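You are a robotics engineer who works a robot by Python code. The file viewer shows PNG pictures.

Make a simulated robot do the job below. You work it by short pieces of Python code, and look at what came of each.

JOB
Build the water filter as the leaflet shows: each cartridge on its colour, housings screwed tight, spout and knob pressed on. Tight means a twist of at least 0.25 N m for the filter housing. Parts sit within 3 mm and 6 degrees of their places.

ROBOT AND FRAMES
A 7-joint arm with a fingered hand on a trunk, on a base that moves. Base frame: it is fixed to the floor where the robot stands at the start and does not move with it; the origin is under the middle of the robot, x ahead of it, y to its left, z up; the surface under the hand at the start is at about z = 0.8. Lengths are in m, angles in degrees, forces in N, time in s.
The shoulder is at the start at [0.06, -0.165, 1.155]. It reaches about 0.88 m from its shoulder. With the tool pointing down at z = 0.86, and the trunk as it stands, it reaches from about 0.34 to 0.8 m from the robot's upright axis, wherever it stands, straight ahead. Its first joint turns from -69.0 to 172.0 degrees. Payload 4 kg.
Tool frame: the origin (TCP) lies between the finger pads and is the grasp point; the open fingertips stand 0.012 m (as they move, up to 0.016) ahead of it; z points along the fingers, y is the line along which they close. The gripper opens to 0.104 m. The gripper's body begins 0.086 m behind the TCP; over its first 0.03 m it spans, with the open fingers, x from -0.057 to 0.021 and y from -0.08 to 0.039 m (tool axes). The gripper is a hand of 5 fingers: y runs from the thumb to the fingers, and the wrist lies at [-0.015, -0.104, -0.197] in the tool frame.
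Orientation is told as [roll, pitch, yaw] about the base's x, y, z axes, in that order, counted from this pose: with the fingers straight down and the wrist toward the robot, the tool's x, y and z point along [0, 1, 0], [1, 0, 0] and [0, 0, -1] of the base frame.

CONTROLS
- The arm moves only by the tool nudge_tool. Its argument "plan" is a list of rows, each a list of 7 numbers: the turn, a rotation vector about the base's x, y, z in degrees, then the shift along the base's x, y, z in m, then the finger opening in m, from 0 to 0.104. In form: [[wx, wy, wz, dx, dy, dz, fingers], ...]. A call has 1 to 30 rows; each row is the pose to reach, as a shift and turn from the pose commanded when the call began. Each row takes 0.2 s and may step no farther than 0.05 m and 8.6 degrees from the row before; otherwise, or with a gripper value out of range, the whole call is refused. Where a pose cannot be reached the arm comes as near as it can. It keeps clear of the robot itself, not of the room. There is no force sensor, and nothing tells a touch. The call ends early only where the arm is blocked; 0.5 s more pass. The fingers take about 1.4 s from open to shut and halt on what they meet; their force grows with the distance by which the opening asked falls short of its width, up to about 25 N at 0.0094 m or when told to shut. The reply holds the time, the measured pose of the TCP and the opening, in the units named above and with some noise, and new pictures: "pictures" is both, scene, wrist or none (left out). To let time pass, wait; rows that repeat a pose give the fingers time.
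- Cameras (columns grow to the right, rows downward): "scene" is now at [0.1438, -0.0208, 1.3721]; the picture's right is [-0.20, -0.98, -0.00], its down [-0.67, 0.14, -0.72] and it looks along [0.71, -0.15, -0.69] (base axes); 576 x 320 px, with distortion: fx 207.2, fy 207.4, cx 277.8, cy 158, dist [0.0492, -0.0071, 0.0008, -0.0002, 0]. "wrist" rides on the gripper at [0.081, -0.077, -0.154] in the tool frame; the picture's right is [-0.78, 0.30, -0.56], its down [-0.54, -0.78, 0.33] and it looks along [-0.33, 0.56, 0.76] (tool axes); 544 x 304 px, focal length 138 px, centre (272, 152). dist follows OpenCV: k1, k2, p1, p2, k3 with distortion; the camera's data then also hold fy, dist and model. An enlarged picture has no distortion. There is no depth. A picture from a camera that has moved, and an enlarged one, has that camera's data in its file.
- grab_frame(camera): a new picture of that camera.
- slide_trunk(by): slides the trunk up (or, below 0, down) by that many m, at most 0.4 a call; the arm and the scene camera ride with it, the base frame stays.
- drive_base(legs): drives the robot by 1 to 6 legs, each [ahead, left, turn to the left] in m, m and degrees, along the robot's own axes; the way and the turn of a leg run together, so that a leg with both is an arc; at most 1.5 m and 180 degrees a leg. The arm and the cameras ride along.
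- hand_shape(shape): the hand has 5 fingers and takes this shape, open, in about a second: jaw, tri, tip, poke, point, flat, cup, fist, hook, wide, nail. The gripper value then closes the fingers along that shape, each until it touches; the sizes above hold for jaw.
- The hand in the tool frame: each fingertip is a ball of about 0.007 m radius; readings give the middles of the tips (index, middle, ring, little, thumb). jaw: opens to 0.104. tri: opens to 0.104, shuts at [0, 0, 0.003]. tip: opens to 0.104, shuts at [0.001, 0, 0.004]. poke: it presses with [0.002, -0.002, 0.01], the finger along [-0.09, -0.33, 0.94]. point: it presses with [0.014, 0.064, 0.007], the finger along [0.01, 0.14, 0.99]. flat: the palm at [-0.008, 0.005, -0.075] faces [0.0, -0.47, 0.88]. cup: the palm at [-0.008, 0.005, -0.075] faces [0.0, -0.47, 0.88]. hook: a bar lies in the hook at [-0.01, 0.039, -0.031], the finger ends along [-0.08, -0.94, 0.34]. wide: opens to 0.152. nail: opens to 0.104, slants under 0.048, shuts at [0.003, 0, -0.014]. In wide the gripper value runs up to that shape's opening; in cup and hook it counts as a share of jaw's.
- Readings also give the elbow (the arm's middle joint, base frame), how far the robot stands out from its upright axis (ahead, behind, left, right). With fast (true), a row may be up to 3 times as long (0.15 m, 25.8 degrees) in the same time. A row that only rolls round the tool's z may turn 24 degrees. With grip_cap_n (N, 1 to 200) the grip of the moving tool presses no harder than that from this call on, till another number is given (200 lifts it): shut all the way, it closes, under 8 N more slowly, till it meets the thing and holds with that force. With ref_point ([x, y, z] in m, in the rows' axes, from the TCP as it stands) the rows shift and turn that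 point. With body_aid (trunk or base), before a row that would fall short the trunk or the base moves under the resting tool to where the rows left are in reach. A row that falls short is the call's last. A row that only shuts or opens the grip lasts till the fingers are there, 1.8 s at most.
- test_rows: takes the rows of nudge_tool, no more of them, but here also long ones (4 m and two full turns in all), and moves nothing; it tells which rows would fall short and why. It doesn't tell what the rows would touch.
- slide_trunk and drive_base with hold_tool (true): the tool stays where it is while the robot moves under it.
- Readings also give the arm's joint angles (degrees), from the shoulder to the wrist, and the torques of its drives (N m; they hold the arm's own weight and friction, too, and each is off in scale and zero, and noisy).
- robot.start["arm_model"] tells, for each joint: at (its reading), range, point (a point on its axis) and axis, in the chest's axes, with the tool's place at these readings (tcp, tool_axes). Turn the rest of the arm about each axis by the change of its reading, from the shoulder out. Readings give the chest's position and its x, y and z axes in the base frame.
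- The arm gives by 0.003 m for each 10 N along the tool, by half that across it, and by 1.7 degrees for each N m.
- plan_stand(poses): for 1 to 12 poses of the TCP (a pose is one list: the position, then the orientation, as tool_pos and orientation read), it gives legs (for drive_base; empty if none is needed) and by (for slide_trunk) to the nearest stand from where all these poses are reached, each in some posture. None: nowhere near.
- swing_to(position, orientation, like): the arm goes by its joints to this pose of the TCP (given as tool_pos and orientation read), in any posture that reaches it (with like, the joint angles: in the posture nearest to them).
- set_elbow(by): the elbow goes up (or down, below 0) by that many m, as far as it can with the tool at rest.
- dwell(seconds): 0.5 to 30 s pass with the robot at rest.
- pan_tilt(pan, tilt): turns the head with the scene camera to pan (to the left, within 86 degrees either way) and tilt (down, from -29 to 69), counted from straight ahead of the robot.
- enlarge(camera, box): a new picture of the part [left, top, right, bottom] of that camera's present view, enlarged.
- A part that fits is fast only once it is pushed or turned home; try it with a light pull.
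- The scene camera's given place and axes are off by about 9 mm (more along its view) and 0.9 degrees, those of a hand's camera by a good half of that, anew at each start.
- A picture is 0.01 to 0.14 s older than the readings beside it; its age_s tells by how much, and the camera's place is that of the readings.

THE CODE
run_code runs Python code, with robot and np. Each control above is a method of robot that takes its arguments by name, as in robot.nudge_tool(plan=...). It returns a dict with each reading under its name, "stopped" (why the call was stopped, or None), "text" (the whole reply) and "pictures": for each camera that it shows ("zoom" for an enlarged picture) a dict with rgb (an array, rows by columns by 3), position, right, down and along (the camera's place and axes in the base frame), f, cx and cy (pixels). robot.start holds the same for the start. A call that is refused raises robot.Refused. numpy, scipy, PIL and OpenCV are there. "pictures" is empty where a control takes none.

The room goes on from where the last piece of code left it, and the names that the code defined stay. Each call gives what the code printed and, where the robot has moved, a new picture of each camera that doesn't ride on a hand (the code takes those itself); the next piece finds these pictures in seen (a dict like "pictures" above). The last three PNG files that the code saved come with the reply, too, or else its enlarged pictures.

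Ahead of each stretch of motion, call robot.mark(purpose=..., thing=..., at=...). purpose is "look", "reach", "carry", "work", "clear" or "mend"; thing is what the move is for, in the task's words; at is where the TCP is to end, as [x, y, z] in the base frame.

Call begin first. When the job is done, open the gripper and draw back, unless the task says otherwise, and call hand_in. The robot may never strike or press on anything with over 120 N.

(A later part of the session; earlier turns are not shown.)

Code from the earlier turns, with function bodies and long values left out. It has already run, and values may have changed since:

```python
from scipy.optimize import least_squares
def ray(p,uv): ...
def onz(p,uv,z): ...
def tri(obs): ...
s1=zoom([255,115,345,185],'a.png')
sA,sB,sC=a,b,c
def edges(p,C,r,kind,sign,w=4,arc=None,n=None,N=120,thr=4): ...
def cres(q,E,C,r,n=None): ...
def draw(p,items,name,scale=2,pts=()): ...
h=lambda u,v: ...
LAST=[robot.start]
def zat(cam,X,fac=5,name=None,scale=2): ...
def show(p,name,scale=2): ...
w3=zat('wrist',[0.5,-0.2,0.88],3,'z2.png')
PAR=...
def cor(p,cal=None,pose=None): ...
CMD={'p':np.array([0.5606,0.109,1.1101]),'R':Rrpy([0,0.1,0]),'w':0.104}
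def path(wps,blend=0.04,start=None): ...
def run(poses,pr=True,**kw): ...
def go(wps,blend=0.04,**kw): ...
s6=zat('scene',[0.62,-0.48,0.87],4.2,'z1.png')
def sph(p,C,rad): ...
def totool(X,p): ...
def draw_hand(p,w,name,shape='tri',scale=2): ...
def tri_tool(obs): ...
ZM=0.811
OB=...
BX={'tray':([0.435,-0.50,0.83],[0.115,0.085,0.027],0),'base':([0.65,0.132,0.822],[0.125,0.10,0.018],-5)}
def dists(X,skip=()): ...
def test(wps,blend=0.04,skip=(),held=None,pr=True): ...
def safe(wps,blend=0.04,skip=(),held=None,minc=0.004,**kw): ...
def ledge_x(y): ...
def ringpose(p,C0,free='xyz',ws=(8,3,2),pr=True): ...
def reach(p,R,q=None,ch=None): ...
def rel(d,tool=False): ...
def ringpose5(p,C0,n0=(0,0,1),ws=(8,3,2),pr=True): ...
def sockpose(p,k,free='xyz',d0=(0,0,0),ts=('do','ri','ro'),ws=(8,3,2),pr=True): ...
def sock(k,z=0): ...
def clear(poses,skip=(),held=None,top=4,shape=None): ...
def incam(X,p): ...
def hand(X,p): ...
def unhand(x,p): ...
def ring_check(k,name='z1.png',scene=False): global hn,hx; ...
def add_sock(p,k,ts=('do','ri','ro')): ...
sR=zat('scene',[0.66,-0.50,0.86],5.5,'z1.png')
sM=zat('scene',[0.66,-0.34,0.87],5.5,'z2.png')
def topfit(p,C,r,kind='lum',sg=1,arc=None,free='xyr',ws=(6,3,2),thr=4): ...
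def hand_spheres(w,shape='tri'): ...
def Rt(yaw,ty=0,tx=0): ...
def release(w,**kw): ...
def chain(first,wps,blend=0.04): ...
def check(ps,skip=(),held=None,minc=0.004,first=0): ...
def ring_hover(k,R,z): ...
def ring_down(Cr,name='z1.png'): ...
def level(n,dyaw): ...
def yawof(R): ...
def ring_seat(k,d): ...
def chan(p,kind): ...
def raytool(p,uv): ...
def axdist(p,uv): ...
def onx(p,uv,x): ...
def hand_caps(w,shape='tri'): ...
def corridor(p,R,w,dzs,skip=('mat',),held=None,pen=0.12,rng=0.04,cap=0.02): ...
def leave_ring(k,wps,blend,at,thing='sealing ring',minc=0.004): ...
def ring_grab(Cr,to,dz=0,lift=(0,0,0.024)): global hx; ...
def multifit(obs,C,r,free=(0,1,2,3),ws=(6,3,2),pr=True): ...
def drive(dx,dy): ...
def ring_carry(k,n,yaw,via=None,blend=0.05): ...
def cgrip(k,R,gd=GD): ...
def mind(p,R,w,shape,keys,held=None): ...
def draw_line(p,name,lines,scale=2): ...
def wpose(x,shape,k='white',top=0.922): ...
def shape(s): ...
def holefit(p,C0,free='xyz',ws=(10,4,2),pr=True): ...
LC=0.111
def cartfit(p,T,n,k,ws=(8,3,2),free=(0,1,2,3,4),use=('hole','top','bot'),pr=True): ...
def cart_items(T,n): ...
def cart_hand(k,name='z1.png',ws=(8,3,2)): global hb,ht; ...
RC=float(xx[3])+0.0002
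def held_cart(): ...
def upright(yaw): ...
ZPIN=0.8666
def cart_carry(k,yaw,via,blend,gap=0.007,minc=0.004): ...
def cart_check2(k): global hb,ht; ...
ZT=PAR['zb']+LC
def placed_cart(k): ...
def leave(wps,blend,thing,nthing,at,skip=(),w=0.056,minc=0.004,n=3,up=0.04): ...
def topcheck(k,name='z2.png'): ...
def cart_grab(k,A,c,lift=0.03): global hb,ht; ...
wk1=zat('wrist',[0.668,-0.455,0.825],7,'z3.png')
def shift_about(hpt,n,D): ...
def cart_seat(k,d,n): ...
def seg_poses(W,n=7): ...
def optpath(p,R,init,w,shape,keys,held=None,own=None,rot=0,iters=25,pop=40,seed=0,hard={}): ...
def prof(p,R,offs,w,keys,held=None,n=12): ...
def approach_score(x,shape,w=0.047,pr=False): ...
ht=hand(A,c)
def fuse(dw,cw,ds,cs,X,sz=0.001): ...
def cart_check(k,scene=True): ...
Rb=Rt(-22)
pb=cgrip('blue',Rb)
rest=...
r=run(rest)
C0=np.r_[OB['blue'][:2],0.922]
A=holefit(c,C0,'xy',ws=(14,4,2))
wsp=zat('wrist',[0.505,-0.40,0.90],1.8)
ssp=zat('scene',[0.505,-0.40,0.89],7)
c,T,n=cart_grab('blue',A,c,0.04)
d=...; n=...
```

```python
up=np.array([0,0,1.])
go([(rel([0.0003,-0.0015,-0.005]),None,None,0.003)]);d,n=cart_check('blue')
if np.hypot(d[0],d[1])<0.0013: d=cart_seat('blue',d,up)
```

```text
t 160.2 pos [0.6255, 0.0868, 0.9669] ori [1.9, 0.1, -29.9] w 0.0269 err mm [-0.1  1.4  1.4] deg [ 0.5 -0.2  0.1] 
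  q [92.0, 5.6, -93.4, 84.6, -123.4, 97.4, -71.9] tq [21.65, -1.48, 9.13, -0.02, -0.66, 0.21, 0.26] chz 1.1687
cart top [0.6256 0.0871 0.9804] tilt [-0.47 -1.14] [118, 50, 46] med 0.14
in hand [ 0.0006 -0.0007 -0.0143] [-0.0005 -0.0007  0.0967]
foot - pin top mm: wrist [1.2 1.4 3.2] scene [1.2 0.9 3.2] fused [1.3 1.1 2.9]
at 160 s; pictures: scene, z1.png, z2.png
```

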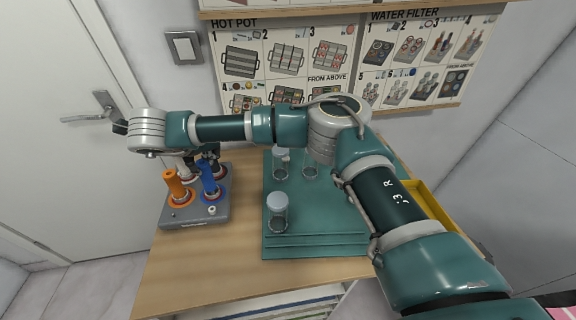

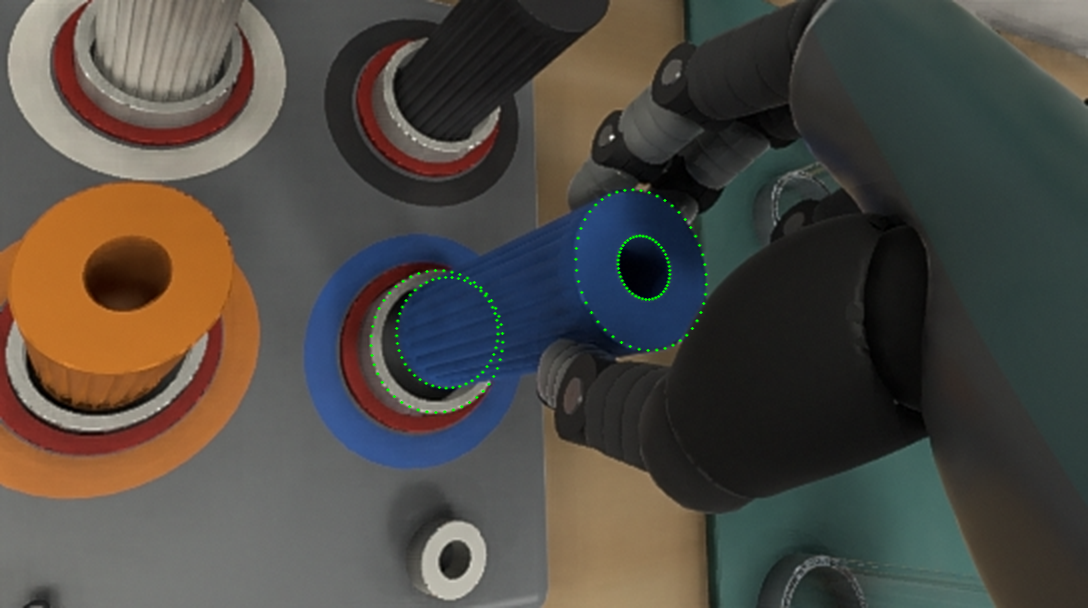

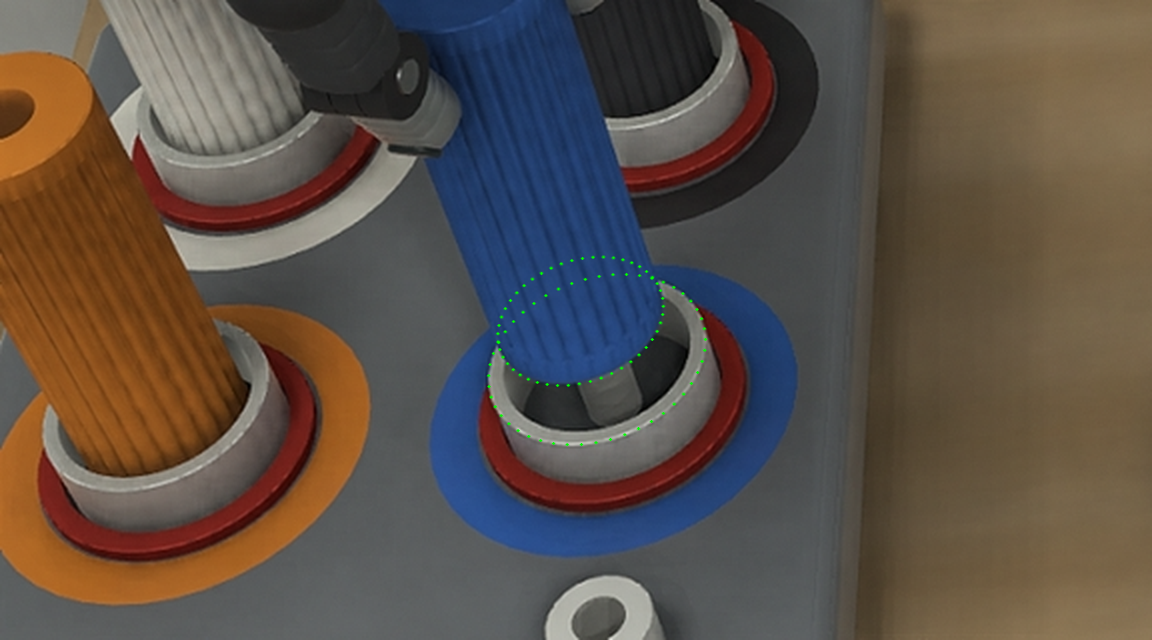

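```python
k='blue';go([(rel([-0.0012,-0.0011,-0.001]),None,None,0.002),(rel([-0.0012,-0.0011,-0.015]),None,None,0.004)],0.0005)
d=cart_check2(k)
if d[2]<0.018 and np.hypot(d[0],d[1])<0.0045:
    go([(rel([-d[0]*0.7,-d[1]*0.7,-d[2]+0.002]),None,None,0.007),(rel([-d[0]*0.7,-d[1]*0.7,-d[2]-0.003]),None,None,0.003)],0.001);d=cart_check2(k)
```

```text
t 161.5 pos [0.6246, 0.0861, 0.9496] ori [1.8, 0.1, -30.0] w 0.0269 err mm [ 0.2  1.8 -0.9] deg [ 0.4 -0.1 -0. ] 
  q [90.8, 5.8, -94.5, 85.1, -124.4, 96.5, -70.9] tq [21.66, -1.95, 8.84, -0.13, -0.77, 0.2, 0.28] chz 1.1687
top - seated top mm [-0.9 -3.5 12.5] slip in hand [-0.7  0.7  1.5]
t 162.6 pos [0.627, 0.0872, 0.9354] ori [1.9, 0.1, -30.0] w 0.0269 err mm [2.  0.4 0.4] deg [ 0.5 -0.2 -0. ] 
  q [89.6, 5.3, -95.5, 84.2, -125.4, 95.3, -70.3] tq [20.58, -2.6, 8.02, -0.07, -0.43, 0.04, 0.16] chz 1.1688
top - seated top mm [ 0.3 -0.2 -1.1] slip in hand [0.2 0.3 0.4]
at 163 s; pictures: scene, z1.png
```

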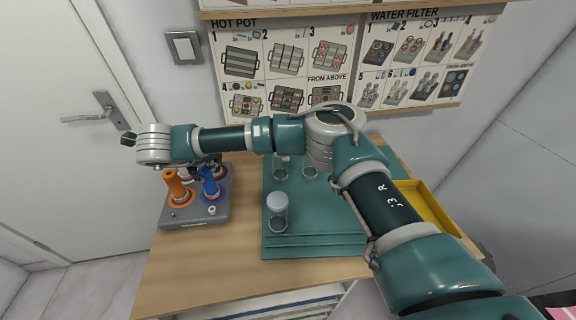

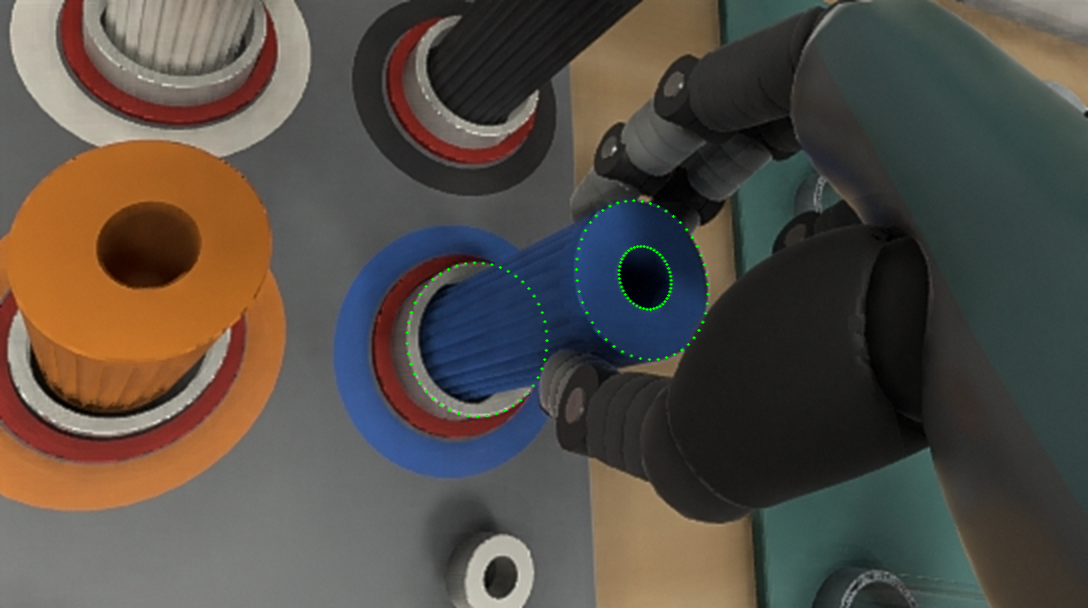

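```python
placed_cart('blue')
x1=multifit([(wk1,'blue',1,(100,260),0,0),(sR,'blue',1,(100,260),0,0)][:1],[0.675,-0.44,0.83],0.0145,free=(0,1,3))
kb=multifit([(p,'blue',1,(-80,80),0,0) for p in (wk1,sR,sM,s6,s1)],[0.675,-0.44,0.811],0.0145,free=(0,1,3));kt=multifit([(wk1,'blue',1,(100,260),0,0)],[kb[0],kb[1],0.83],kb[3],free=(2,))
show(ssp,'z1.png');show(sB,'z2.png');draw(wk1,[(kb[:3],kb[3]),(kt[:3],kb[3])],'z3.png')
```

```text
[ 0.6702 -0.4352  0.83    0.0135] 53 0.15
[ 0.6707 -0.4352  0.811   0.0137] 171 0.22
[ 0.6707 -0.4352  0.8284  0.0137] 53 0.24
at 163 s; pictures: z1.png, z2.png, z3.png
```

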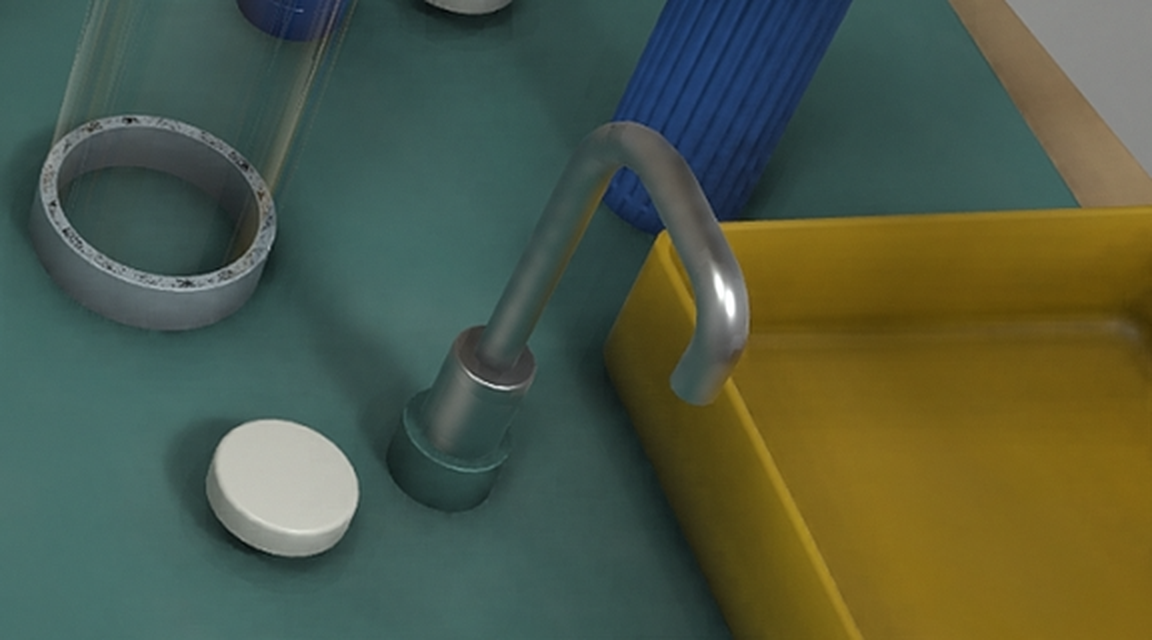

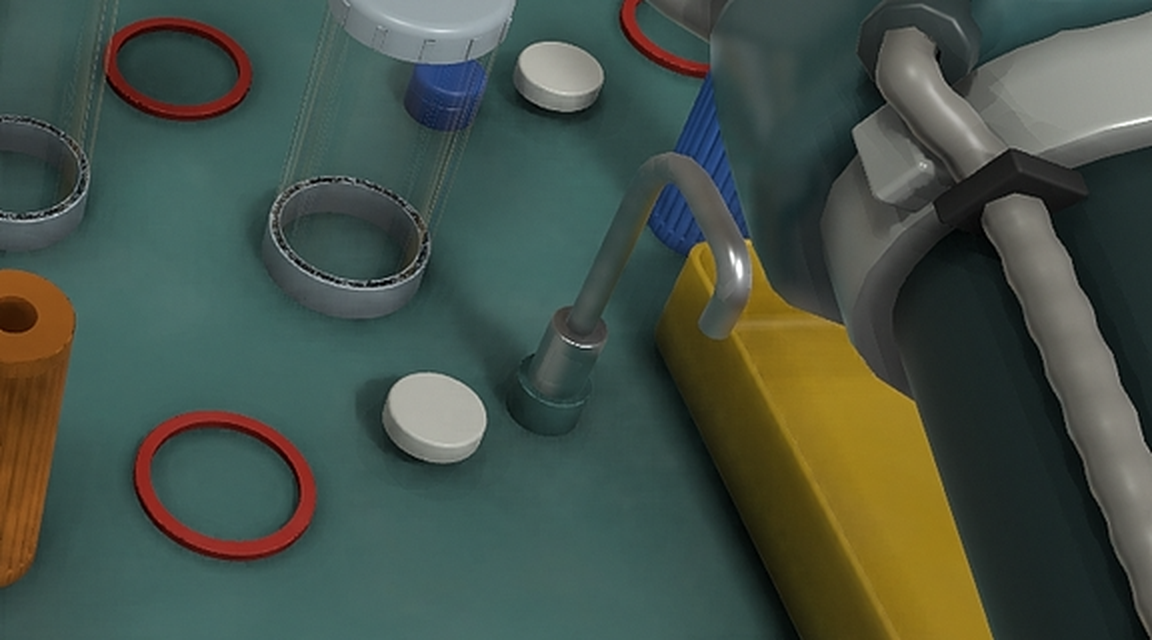

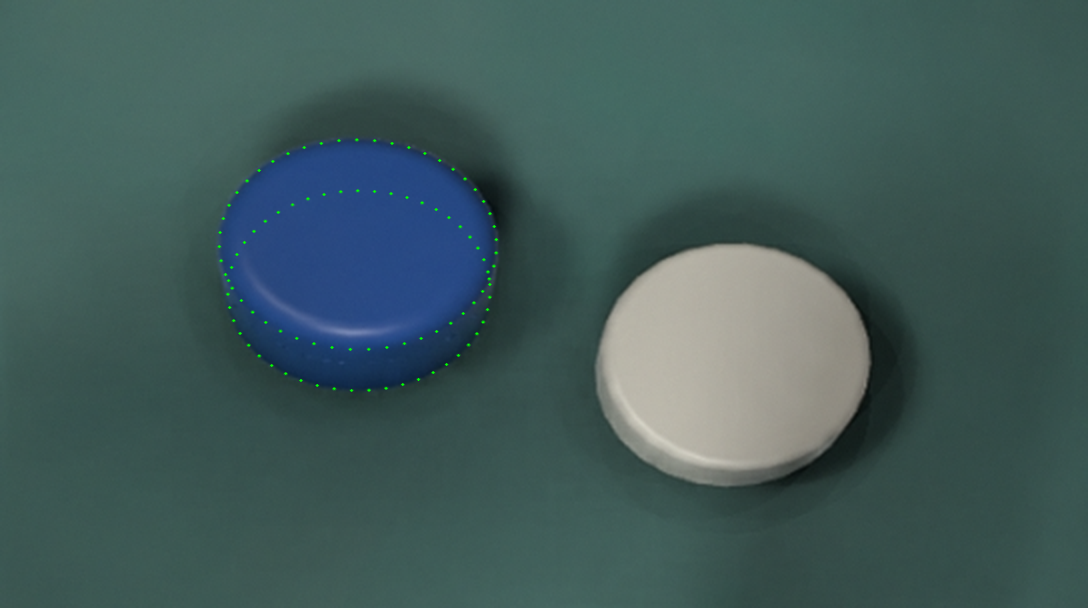

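```python
OB['knob']=[0.6707,-0.4352,0.0138,ZM,0.831]
SC,e=tri([(cor(ssp),h(495,357)),(cor(sB),h(580,326)),(cor(w3),h(738,358)),(cor(wsp),h(556,374))]);print(SC,np.round(e,4))
ST,e=tri([(cor(ssp),h(693,390)),(cor(sB),h(713,327)),(cor(w3),h(836,517))]);print(ST,np.round(e,4))
u=np.r_[(ST-SC)[:2],0];print(np.linalg.norm(u),np.degrees(np.arctan2(u[1],u[0])));u/=np.linalg.norm(u);nrm=np.cross(u,[0,0,1])
def onplane(p,uv):
    o,d=ray(cor(p),h(*uv));X=o+d*((SC-o)@nrm)/(d@nrm);return np.array([(X-SC)@u,X[2]]).round(4)
print([onplane(w3,v) for v in ((790,378),(835,398),(860,412),(875,435),(882,470),(881,510),(870,530),(852,526))])
print([onplane(ssp,v) for v in ((548,255),(595,165),(622,143),(665,185),(715,270),(722,330),(708,365))])
for uv,z,lab in (((457,432),0.826,'holder top'),((443,463),0.811,'holder foot')): print(lab,onz(cor(ssp),h(*uv),z))
multifit([(ssp,'dark',1,(-80,80),0,0),(sB,'dark',1,(-80,80),0,0)],[SC[0],SC[1],0.811],0.013,free=(0,1,3))
it=[(SC,0.009),(SC-[0,0,0.027],0.0095),(np.r_[SC[:2],0.826],0.0125),(np.r_[SC[:2],0.811],0.0125),(ST,0.005),(SC+[0,0,0.04],0.005)]
draw(ssp,it,'z1.png');draw(w3,it,'z2.png')
```

```text
[ 0.5216 -0.3993  0.8554] [0.0005 0.0006 0.0012 0.0009]
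[ 0.4652 -0.3897  0.9212] [0.0009 0.0003 0.001 ]
0.05723076383537163 170.35891480264752
[array([0.0011, 0.8896]), array([0.004 , 0.9174]), array([0.0068, 0.9319]), array([0.015 , 0.9405]), array([0.0292, 0.9448]), array([0.0461, 0.945 ]), array([0.056 , 0.9399]), array([0.0575, 0.9306])]
[array([0.0023, 0.894 ]), array([0.0037, 0.9248]), array([0.0083, 0.9368]), array([0.0251, 0.9433]), array([0.048 , 0.9451]), array([0.057 , 0.9382]), array([0.0581, 0.9289])]
holder top [ 0.5225 -0.3999  0.826 ]
holder foot [ 0.5242 -0.4018  0.811 ]
[ 0.5228 -0.4     0.811   0.0119] 106 0.1
at 163 s; pictures: z1.png, z2.png
```

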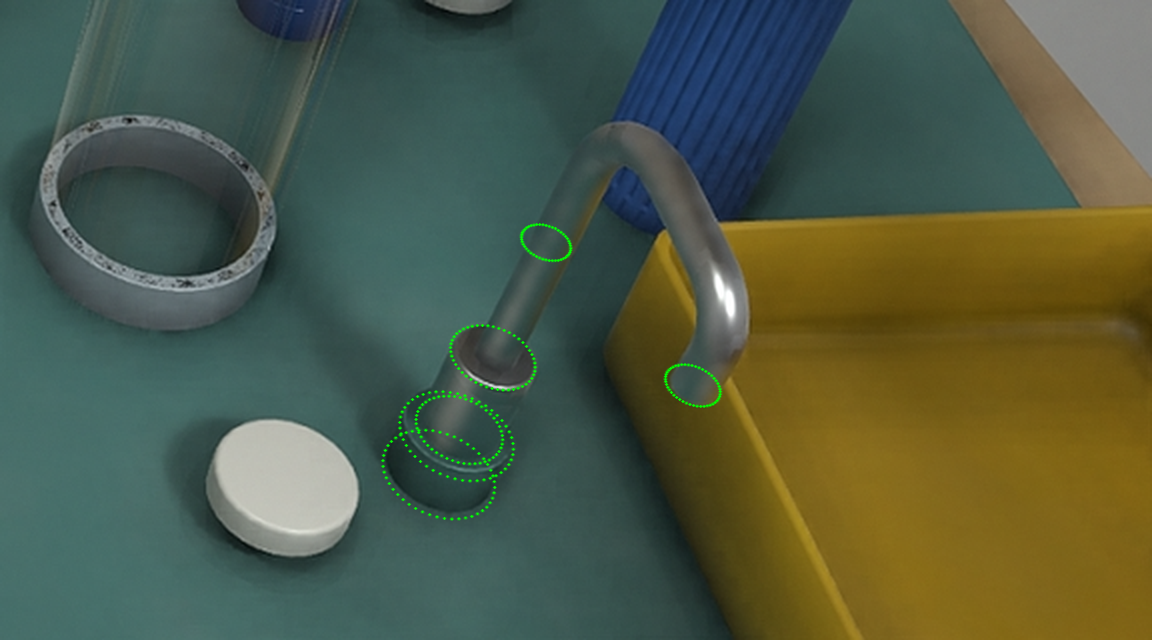

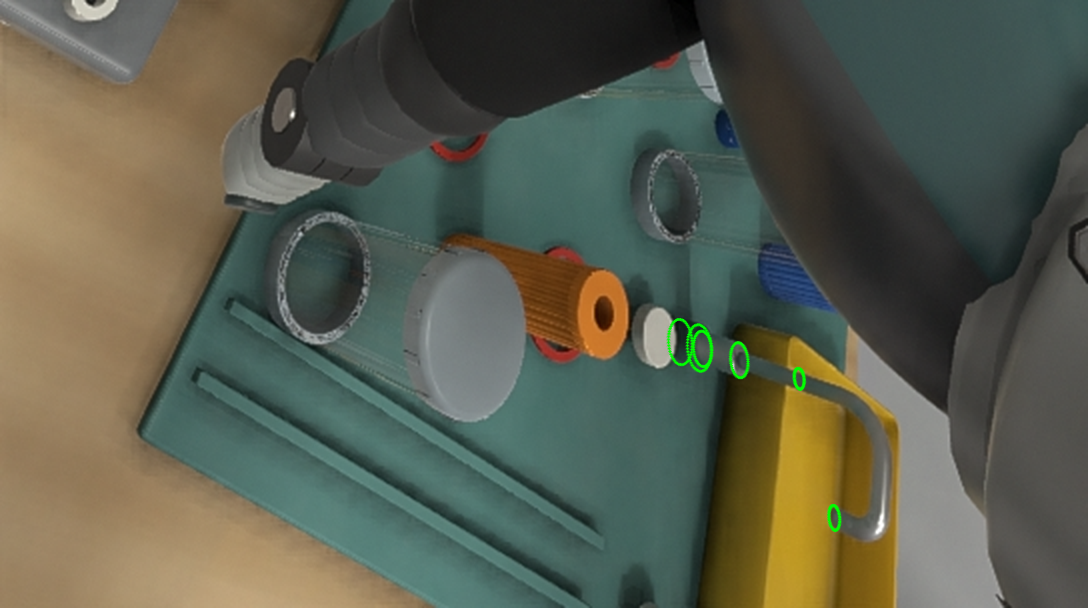

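```python
for k in ('spout','spout2','spout3'): OB.pop(k)
SPL=np.array([(0,0.855),(0.001,0.89),(0.0038,0.92),(0.0075,0.934),(0.015,0.9405),(0.029,0.9445),(0.047,0.945),(0.0565,0.939),(0.058,0.929),(0.0572,0.921)])
sl=np.r_[0,np.cumsum(np.linalg.norm(np.diff(SPL,axis=0),axis=1))];tt=np.linspace(0,sl[-1],45)
SPX=np.c_[np.outer(np.interp(tt,sl,SPL[:,0]),u[:2])+SC[:2],np.interp(tt,sl,SPL[:,1])]
OB['spoutfoot']=[0.5222,-0.3997,0.0098,ZM,0.856];OB['holder']=[0.5228,-0.40,0.012,ZM,0.827]
from scipy.spatial import cKDTree
PC={'spout':(cKDTree(SPX),0.005)}
_dists=dists
def dists(X,skip=()):
    D=_dists(X,skip)
    for k,(t,rr) in PC.items():
        if k not in skip: D[k]=t.query(X)[0]-rr
    return D
BX['ribs']=([0.412,-0.195,0.812],[0.022,0.135,0.006],-8)
def capgrip(k,R): return np.r_[OB[k][:2],0.8262]-R@[0,0.0003,0.0035]
CH=np.array(LAST[0]['chest position']);QN=np.array(LAST[0]['joint angles'])
for k in ('capC','capD','capB','capA'):
    print(k)
    for ty,tx in ((0,0),(-8,0),(8,0),(0,5),(-8,5)):
        out=[]
        for yaw in range(-150,41,5):
            R=Rt(yaw,ty,tx);p=capgrip(k,R)
            c=clear([(p+[0,0,dz],R,0.044) for dz in ((0,0.02,0.05,0.08,0.11) if k!='capA' else (0,0.015))],skip=(k,'mat'),top=1)
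            if c[0][1][0]>0.003: out.append((c[0][1][0],yaw,c[0][0]))
        out.sort(reverse=True);out=[o+(reach(capgrip(k,Rt(o[1],ty,tx)),Rt(o[1],ty,tx),np.array([80,70,-90,110,-125,70,-100.])) is not None,) for o in out[:14]]
        print('  ',ty,tx,[o[:3] for o in out if o[3]][:5])
```

```text
capC
   0 0 []
   -8 0 []
   8 0 [(0.0038, -150, 'spout')]
   0 5 []
   -8 5 []
capD
   0 0 [(0.0111, 30, 'tray'), (0.0105, 25, 'tray'), (0.0101, 35, 'tray'), (0.0101, 20, 'tray'), (0.0097, 15, 'tray')]
   -8 0 [(0.018, 25, 'tray'), (0.0174, 20, 'tray'), (0.017, 15, 'tray'), (0.0167, 10, 'tray'), (0.0162, 30, 'tray')]
   8 0 [(0.01, -150, 'tray'), (0.0077, -145, 'tray'), (0.0058, -140, 'tray'), (0.0044, -135, 'tray'), (0.0042, 40, 'tray')]
   0 5 [(0.0122, 30, 'tray'), (0.0112, 25, 'tray'), (0.0111, 35, 'tray'), (0.0105, 20, 'tray'), (0.0093, 15, 'tray')]
   -8 5 [(0.0193, 25, 'tray'), (0.0184, 20, 'tray'), (0.0177, 15, 'tray'), (0.0169, 30, 'tray'), (0.0161, 10, 'tray')]
capB
   0 0 [(0.0217, -10, 'H3'), (0.0217, -15, 'H3'), (0.0217, -20, 'H3'), (0.0217, -25, 'H3'), (0.0209, -5, 'knob')]
   -8 0 [(0.0174, -35, 'knob'), (0.0149, -40, 'knob'), (0.0124, -45, 'knob'), (0.012, -30, 'H3'), (0.0098, -50, 'knob')]
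   8 0 [(0.0256, -15, 'knob'), (0.0248, -20, 'knob'), (0.0233, -10, 'knob'), (0.0226, -25, 'knob'), (0.0204, -30, 'knob')]
   0 5 [(0.0255, -15, 'knob'), (0.0247, -20, 'knob'), (0.0232, -10, 'knob'), (0.0225, -25, 'knob'), (0.0208, -5, 'knob')]
   -8 5 [(0.0198, -30, 'knob'), (0.0175, -25, 'H3'), (0.0174, -35, 'knob'), (0.0151, -20, 'H3'), (0.015, 0, 'H3')]
capA
   0 0 [(0.0031, 5, 'H1')]
   -8 0 []
   8 0 []
   0 5 [(0.009, 5, 'ledge'), (0.0071, 0, 'H1'), (0.0069, 10, 'ledge'), (0.0053, 15, 'ledge'), (0.0041, -5, 'H1')]
   -8 5 []
at 163 s; pictures: none, as the robot has not moved
```

```python
def capgrip(k,R,shape='tri'): return np.r_[OB[k][:2],0.8262]-R@[0.001*(shape=='tip'),0.0003,0.0035]
for shp in ('tip','tri'):
  for k,keys,dzs in (('capC',('spout','spoutfoot','holder','H3','H2','H4','tray'),(0,0.03,0.06,0.09)),('capA',('H1','H2'),(0,))):
    for tx in (0,5,10):
        out=[]
        for ty in range(-35,36,5) if shp=='tip' else (-15,-10,-5,0,5,10,15):
            for yaw in range(-130,31,5):
                R=Rt(yaw,ty,tx);p=capgrip(k,R,shp);m={}
                for dz in dzs:
                    for kk,v in mind(p+[0,0,dz],R,0.044,shp,keys).items(): m[kk]=min(m.get(kk,9),v)
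                out.append((round(min(m.values()),4),yaw,ty,min(m,key=m.get)))
        out.sort(reverse=True);print(shp,k,tx,out[:3],[o for o in out if abs(o[2])<=20][:2])
```

```text
tip capC 0 [(0.0205, 5, -35, 'spout'), (0.0204, 10, -35, 'spout'), (0.0202, 25, -35, 'H3')] [(0.0056, -130, 20, 'spout'), (0.0052, 20, -20, 'spout')]
tip capC 5 [(0.0163, 30, -35, 'H3'), (0.0157, 0, -35, 'H3'), (0.0154, 25, -35, 'H3')] [(0.0088, 20, -20, 'spout'), (0.0077, 25, -20, 'H3')]
tip capC 10 [(0.0124, 30, -35, 'H3'), (0.011, 25, -35, 'H3'), (0.01, 20, -35, 'H3')] [(0.005, 0, -20, 'spout'), (0.0044, 5, -20, 'H3')]
tip capA 0 [(0.0126, 25, 30, 'ledge'), (0.012, 20, 35, 'H2'), (0.0104, -30, -35, 'H1')] [(0.0071, 30, 20, 'H2'), (0.0034, 20, -5, 'H2')]
tip capA 5 [(0.012, 20, 30, 'ledge'), (0.0112, 10, 0, 'H2'), (0.0108, 30, 15, 'ledge')] [(0.0112, 10, 0, 'H2'), (0.0108, 30, 15, 'ledge')]
tip capA 10 [(0.0154, 10, 5, 'ledge'), (0.0154, -5, 5, 'H2'), (0.0153, 5, 5, 'H2')] [(0.0154, 10, 5, 'ledge'), (0.0154, -5, 5, 'H2')]
tri capC 0 [(0.0013, -130, 15, 'spout'), (0.0003, -125, 15, 'spout'), (0.0002, 15, -15, 'spout')] [(0.0013, -130, 15, 'spout'), (0.0003, -125, 15, 'spout')]
tri capC 5 [(0.0035, 20, -15, 'spout'), (0.0034, 15, -15, 'spout'), (0.0015, 25, -15, 'spout')] [(0.0035, 20, -15, 'spout'), (0.0034, 15, -15, 'spout')]
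tri capC 10 [(0.003, 10, -15, 'H3'), (0.0025, 5, -15, 'spout'), (0.0016, 15, -15, 'H3')] [(0.003, 10, -15, 'H3'), (0.0025, 5, -15, 'spout')]
tri capA 0 [(0.0031, 20, -5, 'H1'), (0.0031, 5, 0, 'H1'), (0.0018, 25, -5, 'H2')] [(0.0031, 20, -5, 'H1'), (0.0031, 5, 0, 'H1')]
tri capA 5 [(0.0116, 10, 0, 'H1'), (0.0113, 30, 15, 'ledge'), (0.0107, 15, 0, 'H2')] [(0.0116, 10, 0, 'H1'), (0.0113, 30, 15, 'ledge')]
tri capA 10 [(0.0158, 5, 5, 'H2'), (0.0157, 0, 5, 'H2'), (0.0155, 10, 5, 'ledge')] [(0.0158, 5, 5, 'H2'), (0.0157, 0, 5, 'H2')]
at 163 s; pictures: none, as the robot has not moved
```

```python
RCAP=0.0158;HCAP=0.019
def capfit(ps,T,n=(0,0,1),free=(0,1,2),ws=(8,3,2),pr=True,sg=1,near=True):
    """T: middle of the cap's top"""
    x=np.r_[T,np.array(n[:2])/n[2]];N=lambda a:np.r_[a,1]/np.linalg.norm(np.r_[a,1]);free=list(free)
    parts=[(p,-0.0007,RCAP-0.0002,(95,265)) for p in ps]+([(p,-0.0095,RCAP,(-85,85)) for p in ps] if near else [])
    for w in ws:
        Es=[edges(p,x[:3]+N(x[3:])*dz,rr,'lum',sg,w,arc,n=N(x[3:]),thr=5) for p,dz,rr,arc in parts];qs=[cor(pt[0]) for pt in parts]
        def f(v):
            y=x.copy();y[free]=v;return np.concatenate([cres(q,E,y[:3]+N(y[3:])*pt[1],pt[2],N(y[3:])) for q,E,pt in zip(qs,Es,parts) if len(E)])
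        s=least_squares(f,x[free],loss='cauchy',f_scale=0.4,x_scale=np.array([0.001]*3+[0.01]*2)[free]);x[free]=s.x
    if pr: print('cap top',x[:3],'tilt',np.degrees(x[3:]).round(1),[len(E) for E in Es],'med',np.median(np.abs(s.fun)).round(2))
    return x[:3],N(x[3:])
def cap_items(T,n=(0,0,1)): n=np.array(n,float);return [(T-n*0.0007,RCAP,n),(T-n*0.0095,RCAP,n)]
Rc=Rt(8,-5);pc=capgrip('capD',Rc)
rest=leave([([0.48,-0.20,1.0],Rt(-8,-2)),(pc+[0.0,0.02,0.13],Rc),(pc+[0,0,0.028],None,0.046,0.03)],[0.1,0.06],'blue cartridge','cartridge cap',pc,w=0.054)
topcheck('blue')
r=run(rest);print(r['fingertips'])
C0=np.r_[OB['capD'][:2],0.830];c=zat('wrist',C0,5);A,n=capfit([c],C0);print(hand(A,c));A,n=capfit([c],A,free=(0,1,2,3,4));A,n=capfit([c],C0,free=(0,1));print(hand(A,c));draw(c,cap_items(A),'z3.png')
```

```text
19 rows: every row is in reach | [('c_blue', (0.0051, 0)), ('capD', (0.019, 17)), ('tray', (0.0278, 17)), ('c_black', (0.0314, 0))]
top - seated [ 0.6 -0.  -0.5]
t 168.5 pos [0.3766, -0.375, 0.8587] ori [-4.7, 0.2, 8.2] w 0.0457 err mm [-1.2  1.4  1. ] deg [0.3 0.2 0.2] 
  q [83.2, 110.7, -110.1, 134.2, -131.8, 37.7, -148.3] tq [5.17, 0.3, 6.8, 2.81, -0.23, -0.61, 0.29] chz 1.1691
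[[0.0096, 0.0301, 0.0041], [-0.0088, 0.03, 0.0038], [-0.0249, -0.007, -0.0554], [-0.0357, -0.0086, -0.0623], [0.0004, -0.0306, 0.003]]
cap top [ 0.3798 -0.3764  0.8292] tilt [0. 0.] [56, 56] med 0.14
[0.0017 0.0028 0.0289]
cap top [ 0.3796 -0.3762  0.8298] tilt [ 1.  -0.8] [56, 56] med 0.09
cap top [ 0.3794 -0.376   0.83  ] tilt [0. 0.] [56, 56] med 0.29
[0.0021 0.0025 0.028 ]
at 168 s; pictures: scene, z2.png, z3.png
```

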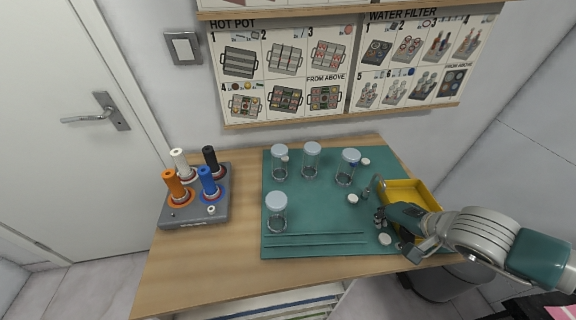

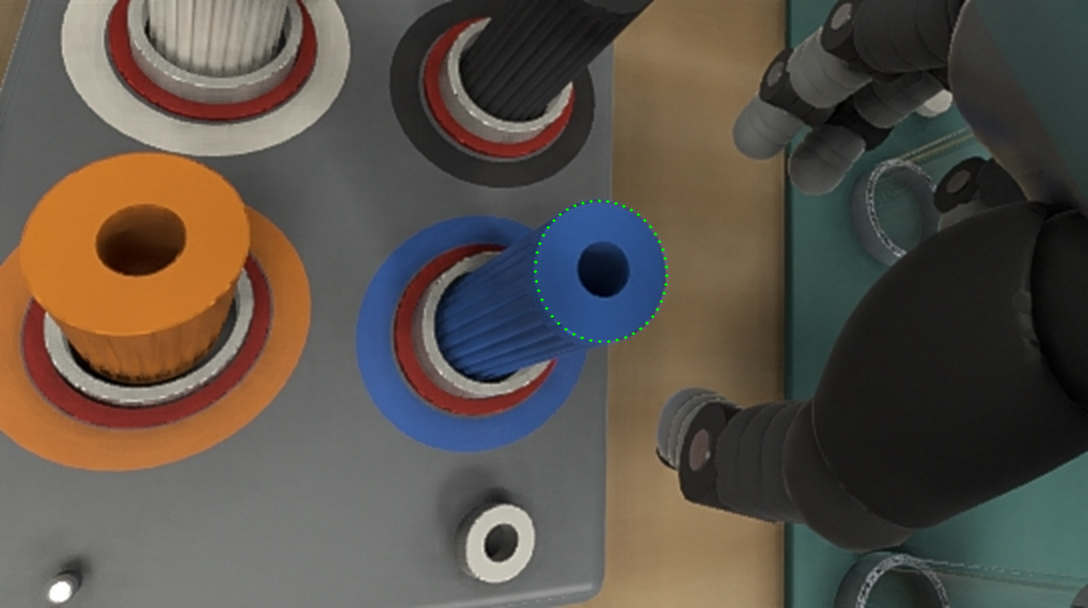

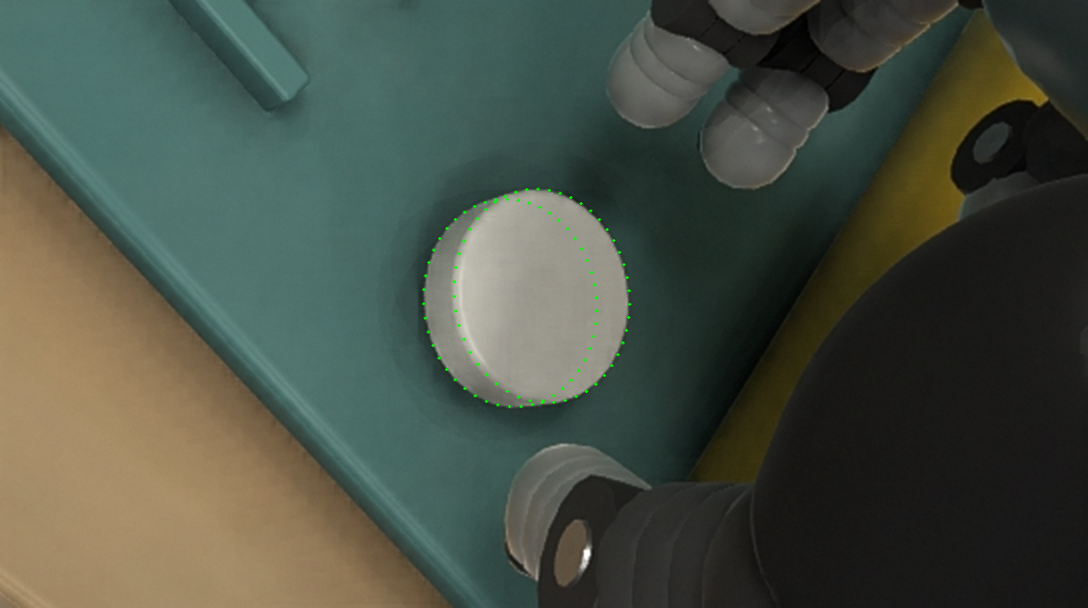

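```python
def cap_down(k,tgt=(0,0.0006,0.0036),depth=0.004,name='z1.png'):
    C0=np.r_[OB[k][:2],0.830];c=zat('wrist',C0,5);A,n=capfit([c],C0,pr=False);want=np.array(tgt)+CMD['R'].T@[0,0,depth];D=CMD['R']@(hand(A,c)-want)
    r=go([(rel([D[0],D[1],D[2]+0.008]),None,None,0.012),(rel(D),None,None,0.005)],0.003);print(r['fingertips'])
    c=zat('wrist',C0,5);A,n=capfit([c],C0);e=CMD['R']@(hand(A,c)-want);print('off mm',(e*1e3).round(1));draw(c,cap_items(A),name);return e,hand(A,c)
e,hc=cap_down('capD')
```

```text
t 169.8 pos [0.3799, -0.3763, 0.8292] ori [-4.7, 0.2, 8.1] w 0.0457 err mm [-0.2  0.2  0.9] deg [0.3 0.2 0.1] 
  q [83.5, 107.4, -116.1, 131.4, -140.1, 34.4, -141.7] tq [5.19, -0.8, 7.19, 2.53, -0.2, -0.63, 0.28] chz 1.1691
[[0.0096, 0.0301, 0.0041], [-0.0088, 0.03, 0.0038], [-0.0249, -0.007, -0.0554], [-0.0357, -0.0086, -0.0623], [0.0004, -0.0306, 0.003]]
cap top [ 0.3787 -0.3765  0.8274] tilt [0. 0.] [56, 56] med 0.14
off mm [-1.1 -0.1  0.1]
at 170 s; pictures: scene, z1.png
```

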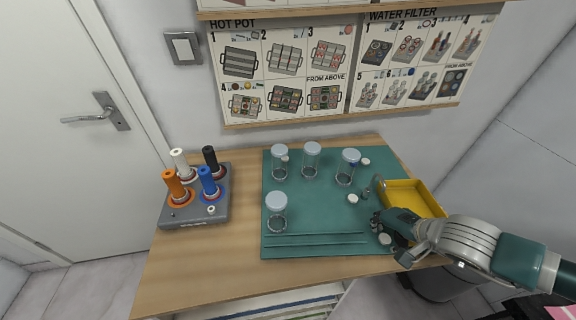

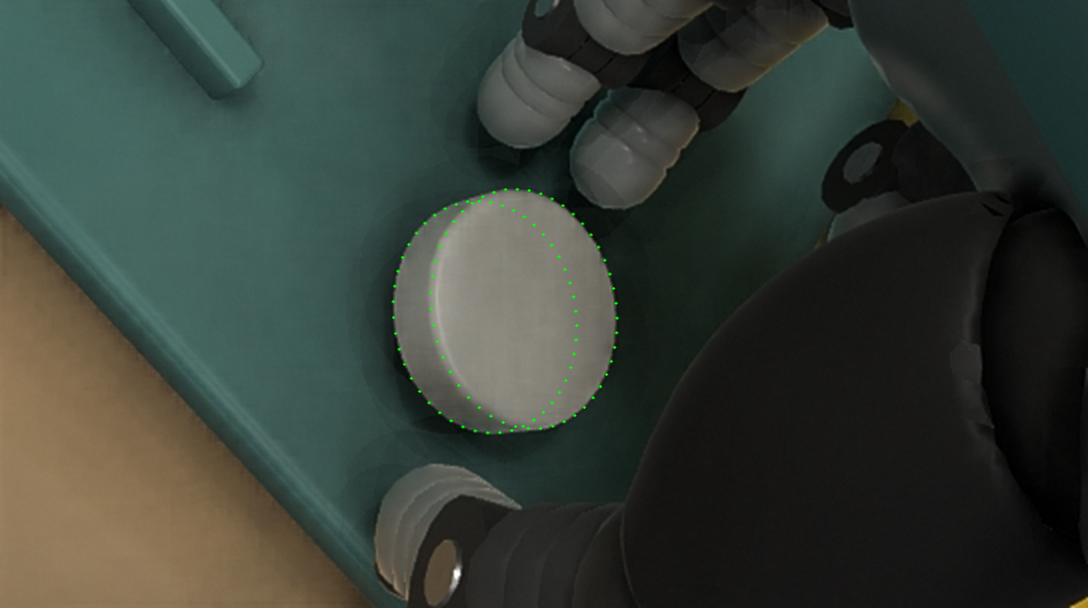

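```python
def cap_hand(name='z1.png',ws=(6,3,2),sg=1):
    global hc,hn
    c=zat('wrist',np.array(LAST[0]['tool_pos'])-[0,0,0.005],5);T=unhand(hc,c);n=unhand(hc+hn,c)-T
    T,n=capfit([c],T,n,free=(0,1,2,3,4),ws=ws,sg=sg);hc=hand(T,c);hn=hand(T+n,c)-hc;print('in hand',hc,hn);draw(c,cap_items(T,n),name);return c,T,n
def cap_grab(k,to,lift=(0,0,0.035)):
    global hn
    r=run([(CMD['p'],CMD['R'],0.0)],grip_cap_n=7);print(r['fingertips']);OB.pop(k);hn=CMD['R'].T@[0,0,1]
    robot.mark(purpose='carry',thing='cartridge cap',at=list(map(float,sock(to,0.96))))
    r=go([(rel(lift),None,None,0.02)]);print(r['fingertips']);return cap_hand()
c,T,n=cap_grab('capD','white');b=zat('scene',T,12);draw(b,cap_items(T,n),'z2.png')
```

```text
t 171.8 pos [0.3806, -0.3753, 0.8276] ori [-4.7, 0.2, 8.1] w 0.0243 err mm [ 0.5  1.2 -0.7] deg [0.3 0.2 0.1] 
  q [83.5, 107.3, -116.2, 131.6, -140.3, 34.6, -141.4] tq [5.12, -0.93, 7.42, 2.17, -0.1, -0.43, 0.21] chz 1.1691
[[0.0087, 0.0179, 0.0053], [-0.009, 0.0188, 0.0031], [-0.0254, -0.0055, -0.0615], [-0.0362, -0.0079, -0.0683], [-0.0005, -0.0212, 0.0024]]
t 172.9 pos [0.3809, -0.3757, 0.8626] ori [-4.7, 0.2, 8.1] w 0.025 err mm [ 0.8  0.8 -0.7] deg [0.3 0.2 0.1] 
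  q [81.7, 110.1, -107.7, 134.4, -130.8, 38.2, -148.0] tq [4.54, 0.14, 7.78, 1.56, 0.0, -0.47, 0.2] chz 1.1691
[[0.0084, 0.0176, 0.0045], [-0.009, 0.0188, 0.0031], [-0.0248, -0.0044, -0.0646], [-0.0375, -0.0048, -0.0704], [-0.0005, -0.0212, 0.0024]]
cap top [ 0.3784 -0.3751  0.8646] tilt [1.5 3. ] [56, 41] med 0.21
in hand [-0.0008 -0.0013 -0.0013] [-0.0335  0.0284 -0.999 ]
at 173 s; pictures: scene, z1.png, z2.png
```

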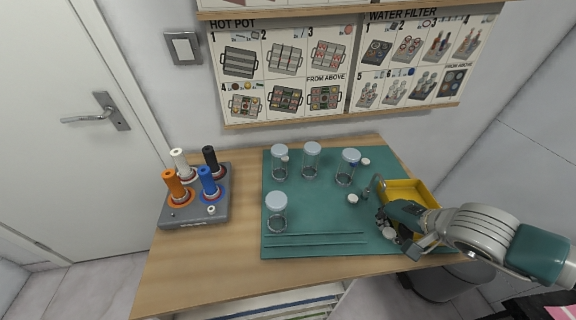

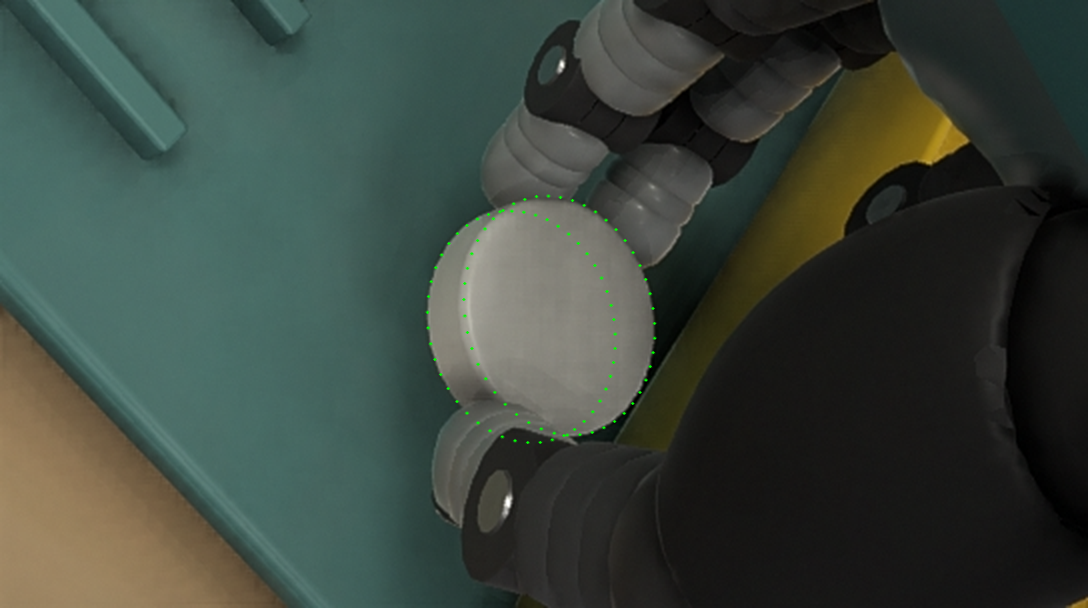

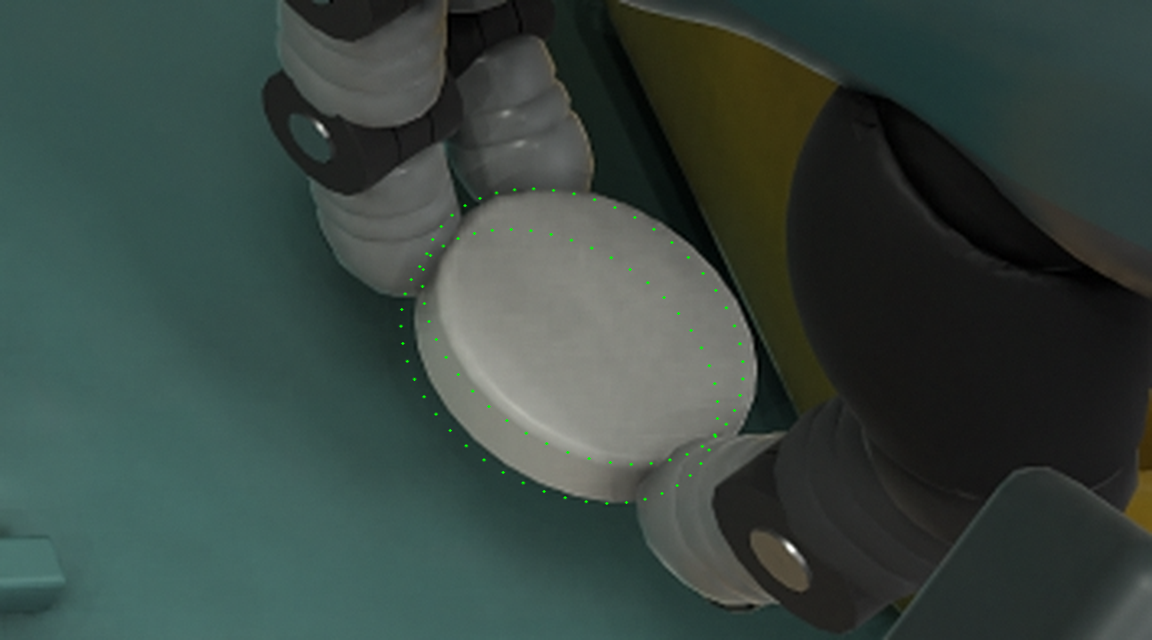

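```python
def cap_tilt(c,b,T,n,sg=1):
    """one tilt for both pictures, each with its own place"""
    Tb,_=capfit([b],T,n,free=(0,1),pr=False,sg=sg);N=lambda a:np.r_[a,1]/np.linalg.norm(np.r_[a,1]);x=np.r_[T,Tb,n[:2]/n[2]]
    parts=[(i,p,dz,rr,arc) for i,p in ((0,c),(3,b)) for dz,rr,arc in ((-0.0007,RCAP-0.0002,(95,265)),(-0.0093,RCAP,(-85,85)))]
    for w in (3,2):
        Es=[edges(p,x[i:i+3]+N(x[6:])*dz,rr,'lum',sg,w,arc,n=N(x[6:]),thr=5) for i,p,dz,rr,arc in parts];qs=[cor(pt[1]) for pt in parts]
        s=least_squares(lambda y:np.concatenate([cres(q,E,y[pt[0]:pt[0]+3]+N(y[6:])*pt[2],pt[3],N(y[6:])) for q,E,pt in zip(qs,Es,parts) if len(E)]+[(y[3:6]-y[:3])/0.002]),x,loss='cauchy',f_scale=0.4,x_scale=[0.001]*6+[0.01]*2);x=s.x
    print('joint tilt',np.degrees(x[6:]).round(1),((x[3:6]-x[:3])*1e3).round(1));return x[:3],N(x[6:])
T,n=cap_tilt(c,b,T,n);hc=hand(T,c);hn=hand(T+n,c)-hc
def held_cap(): return np.array([np.r_[hc-hn*0.006,0.012],np.r_[hc-hn*0.012,0.007]]+[np.r_[hc-hn*0.005+0.011*np.array([np.cos(a),np.sin(a),0]),0.005] for a in np.linspace(0,6.28,12)])
def cap_carry(k,yaw,via,blend,gap=0.009):
    R=level(CMD['R']@hn,yaw-yawof(CMD['R']));p=sock(k,ZT+gap+HCAP)-R@hc+np.array([0.0005,0.001,0])
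    run(check(path(via(p,R)+[(p+[0,0,0.028],R),(p,None,None,0.02)],blend),held=held_cap()))
cap_carry('white',-10,lambda p,R:[([0.39,-0.36,1.0],None),([0.62,0.06,1.02],R)],[0.08,0.08,0.02])
c,T,n=cap_hand();c2=zat('wrist',sock('white',ZT),4.5,'z2.png');b=zat('scene',sock('white',ZT+0.01),10,'z3.png')
```

```text
joint tilt [0.9 3.1] [-1.1 -0.   2.6]
20 rows: every row is in reach | [('c_white', (0.009, 19)), ('tray', (0.0314, 0)), ('spout', (0.0393, 1)), ('mat', (0.0465, 0))]
t 178.1 pos [0.7273, 0.1773, 0.9773] ori [-1.5, -0.9, -10.4] w 0.0239 err mm [-0.1  2.4 -0.4] deg [ 0.3  0.  -0.4] 
  q [88.6, -14.5, -85.1, 42.7, -130.7, 79.2, -110.7] tq [22.98, -1.68, 6.19, 0.52, -0.48, -0.14, 0.26] chz 1.1689
cap top [0.7266 0.1756 0.9792] tilt [ 0.4 -3.6] [29, 36] med 0.16
in hand [-0.0011 -0.0011 -0.0013] [-0.0884  0.0323 -0.9956]
at 178 s; pictures: scene, z1.png, z2.png, z3.png
```

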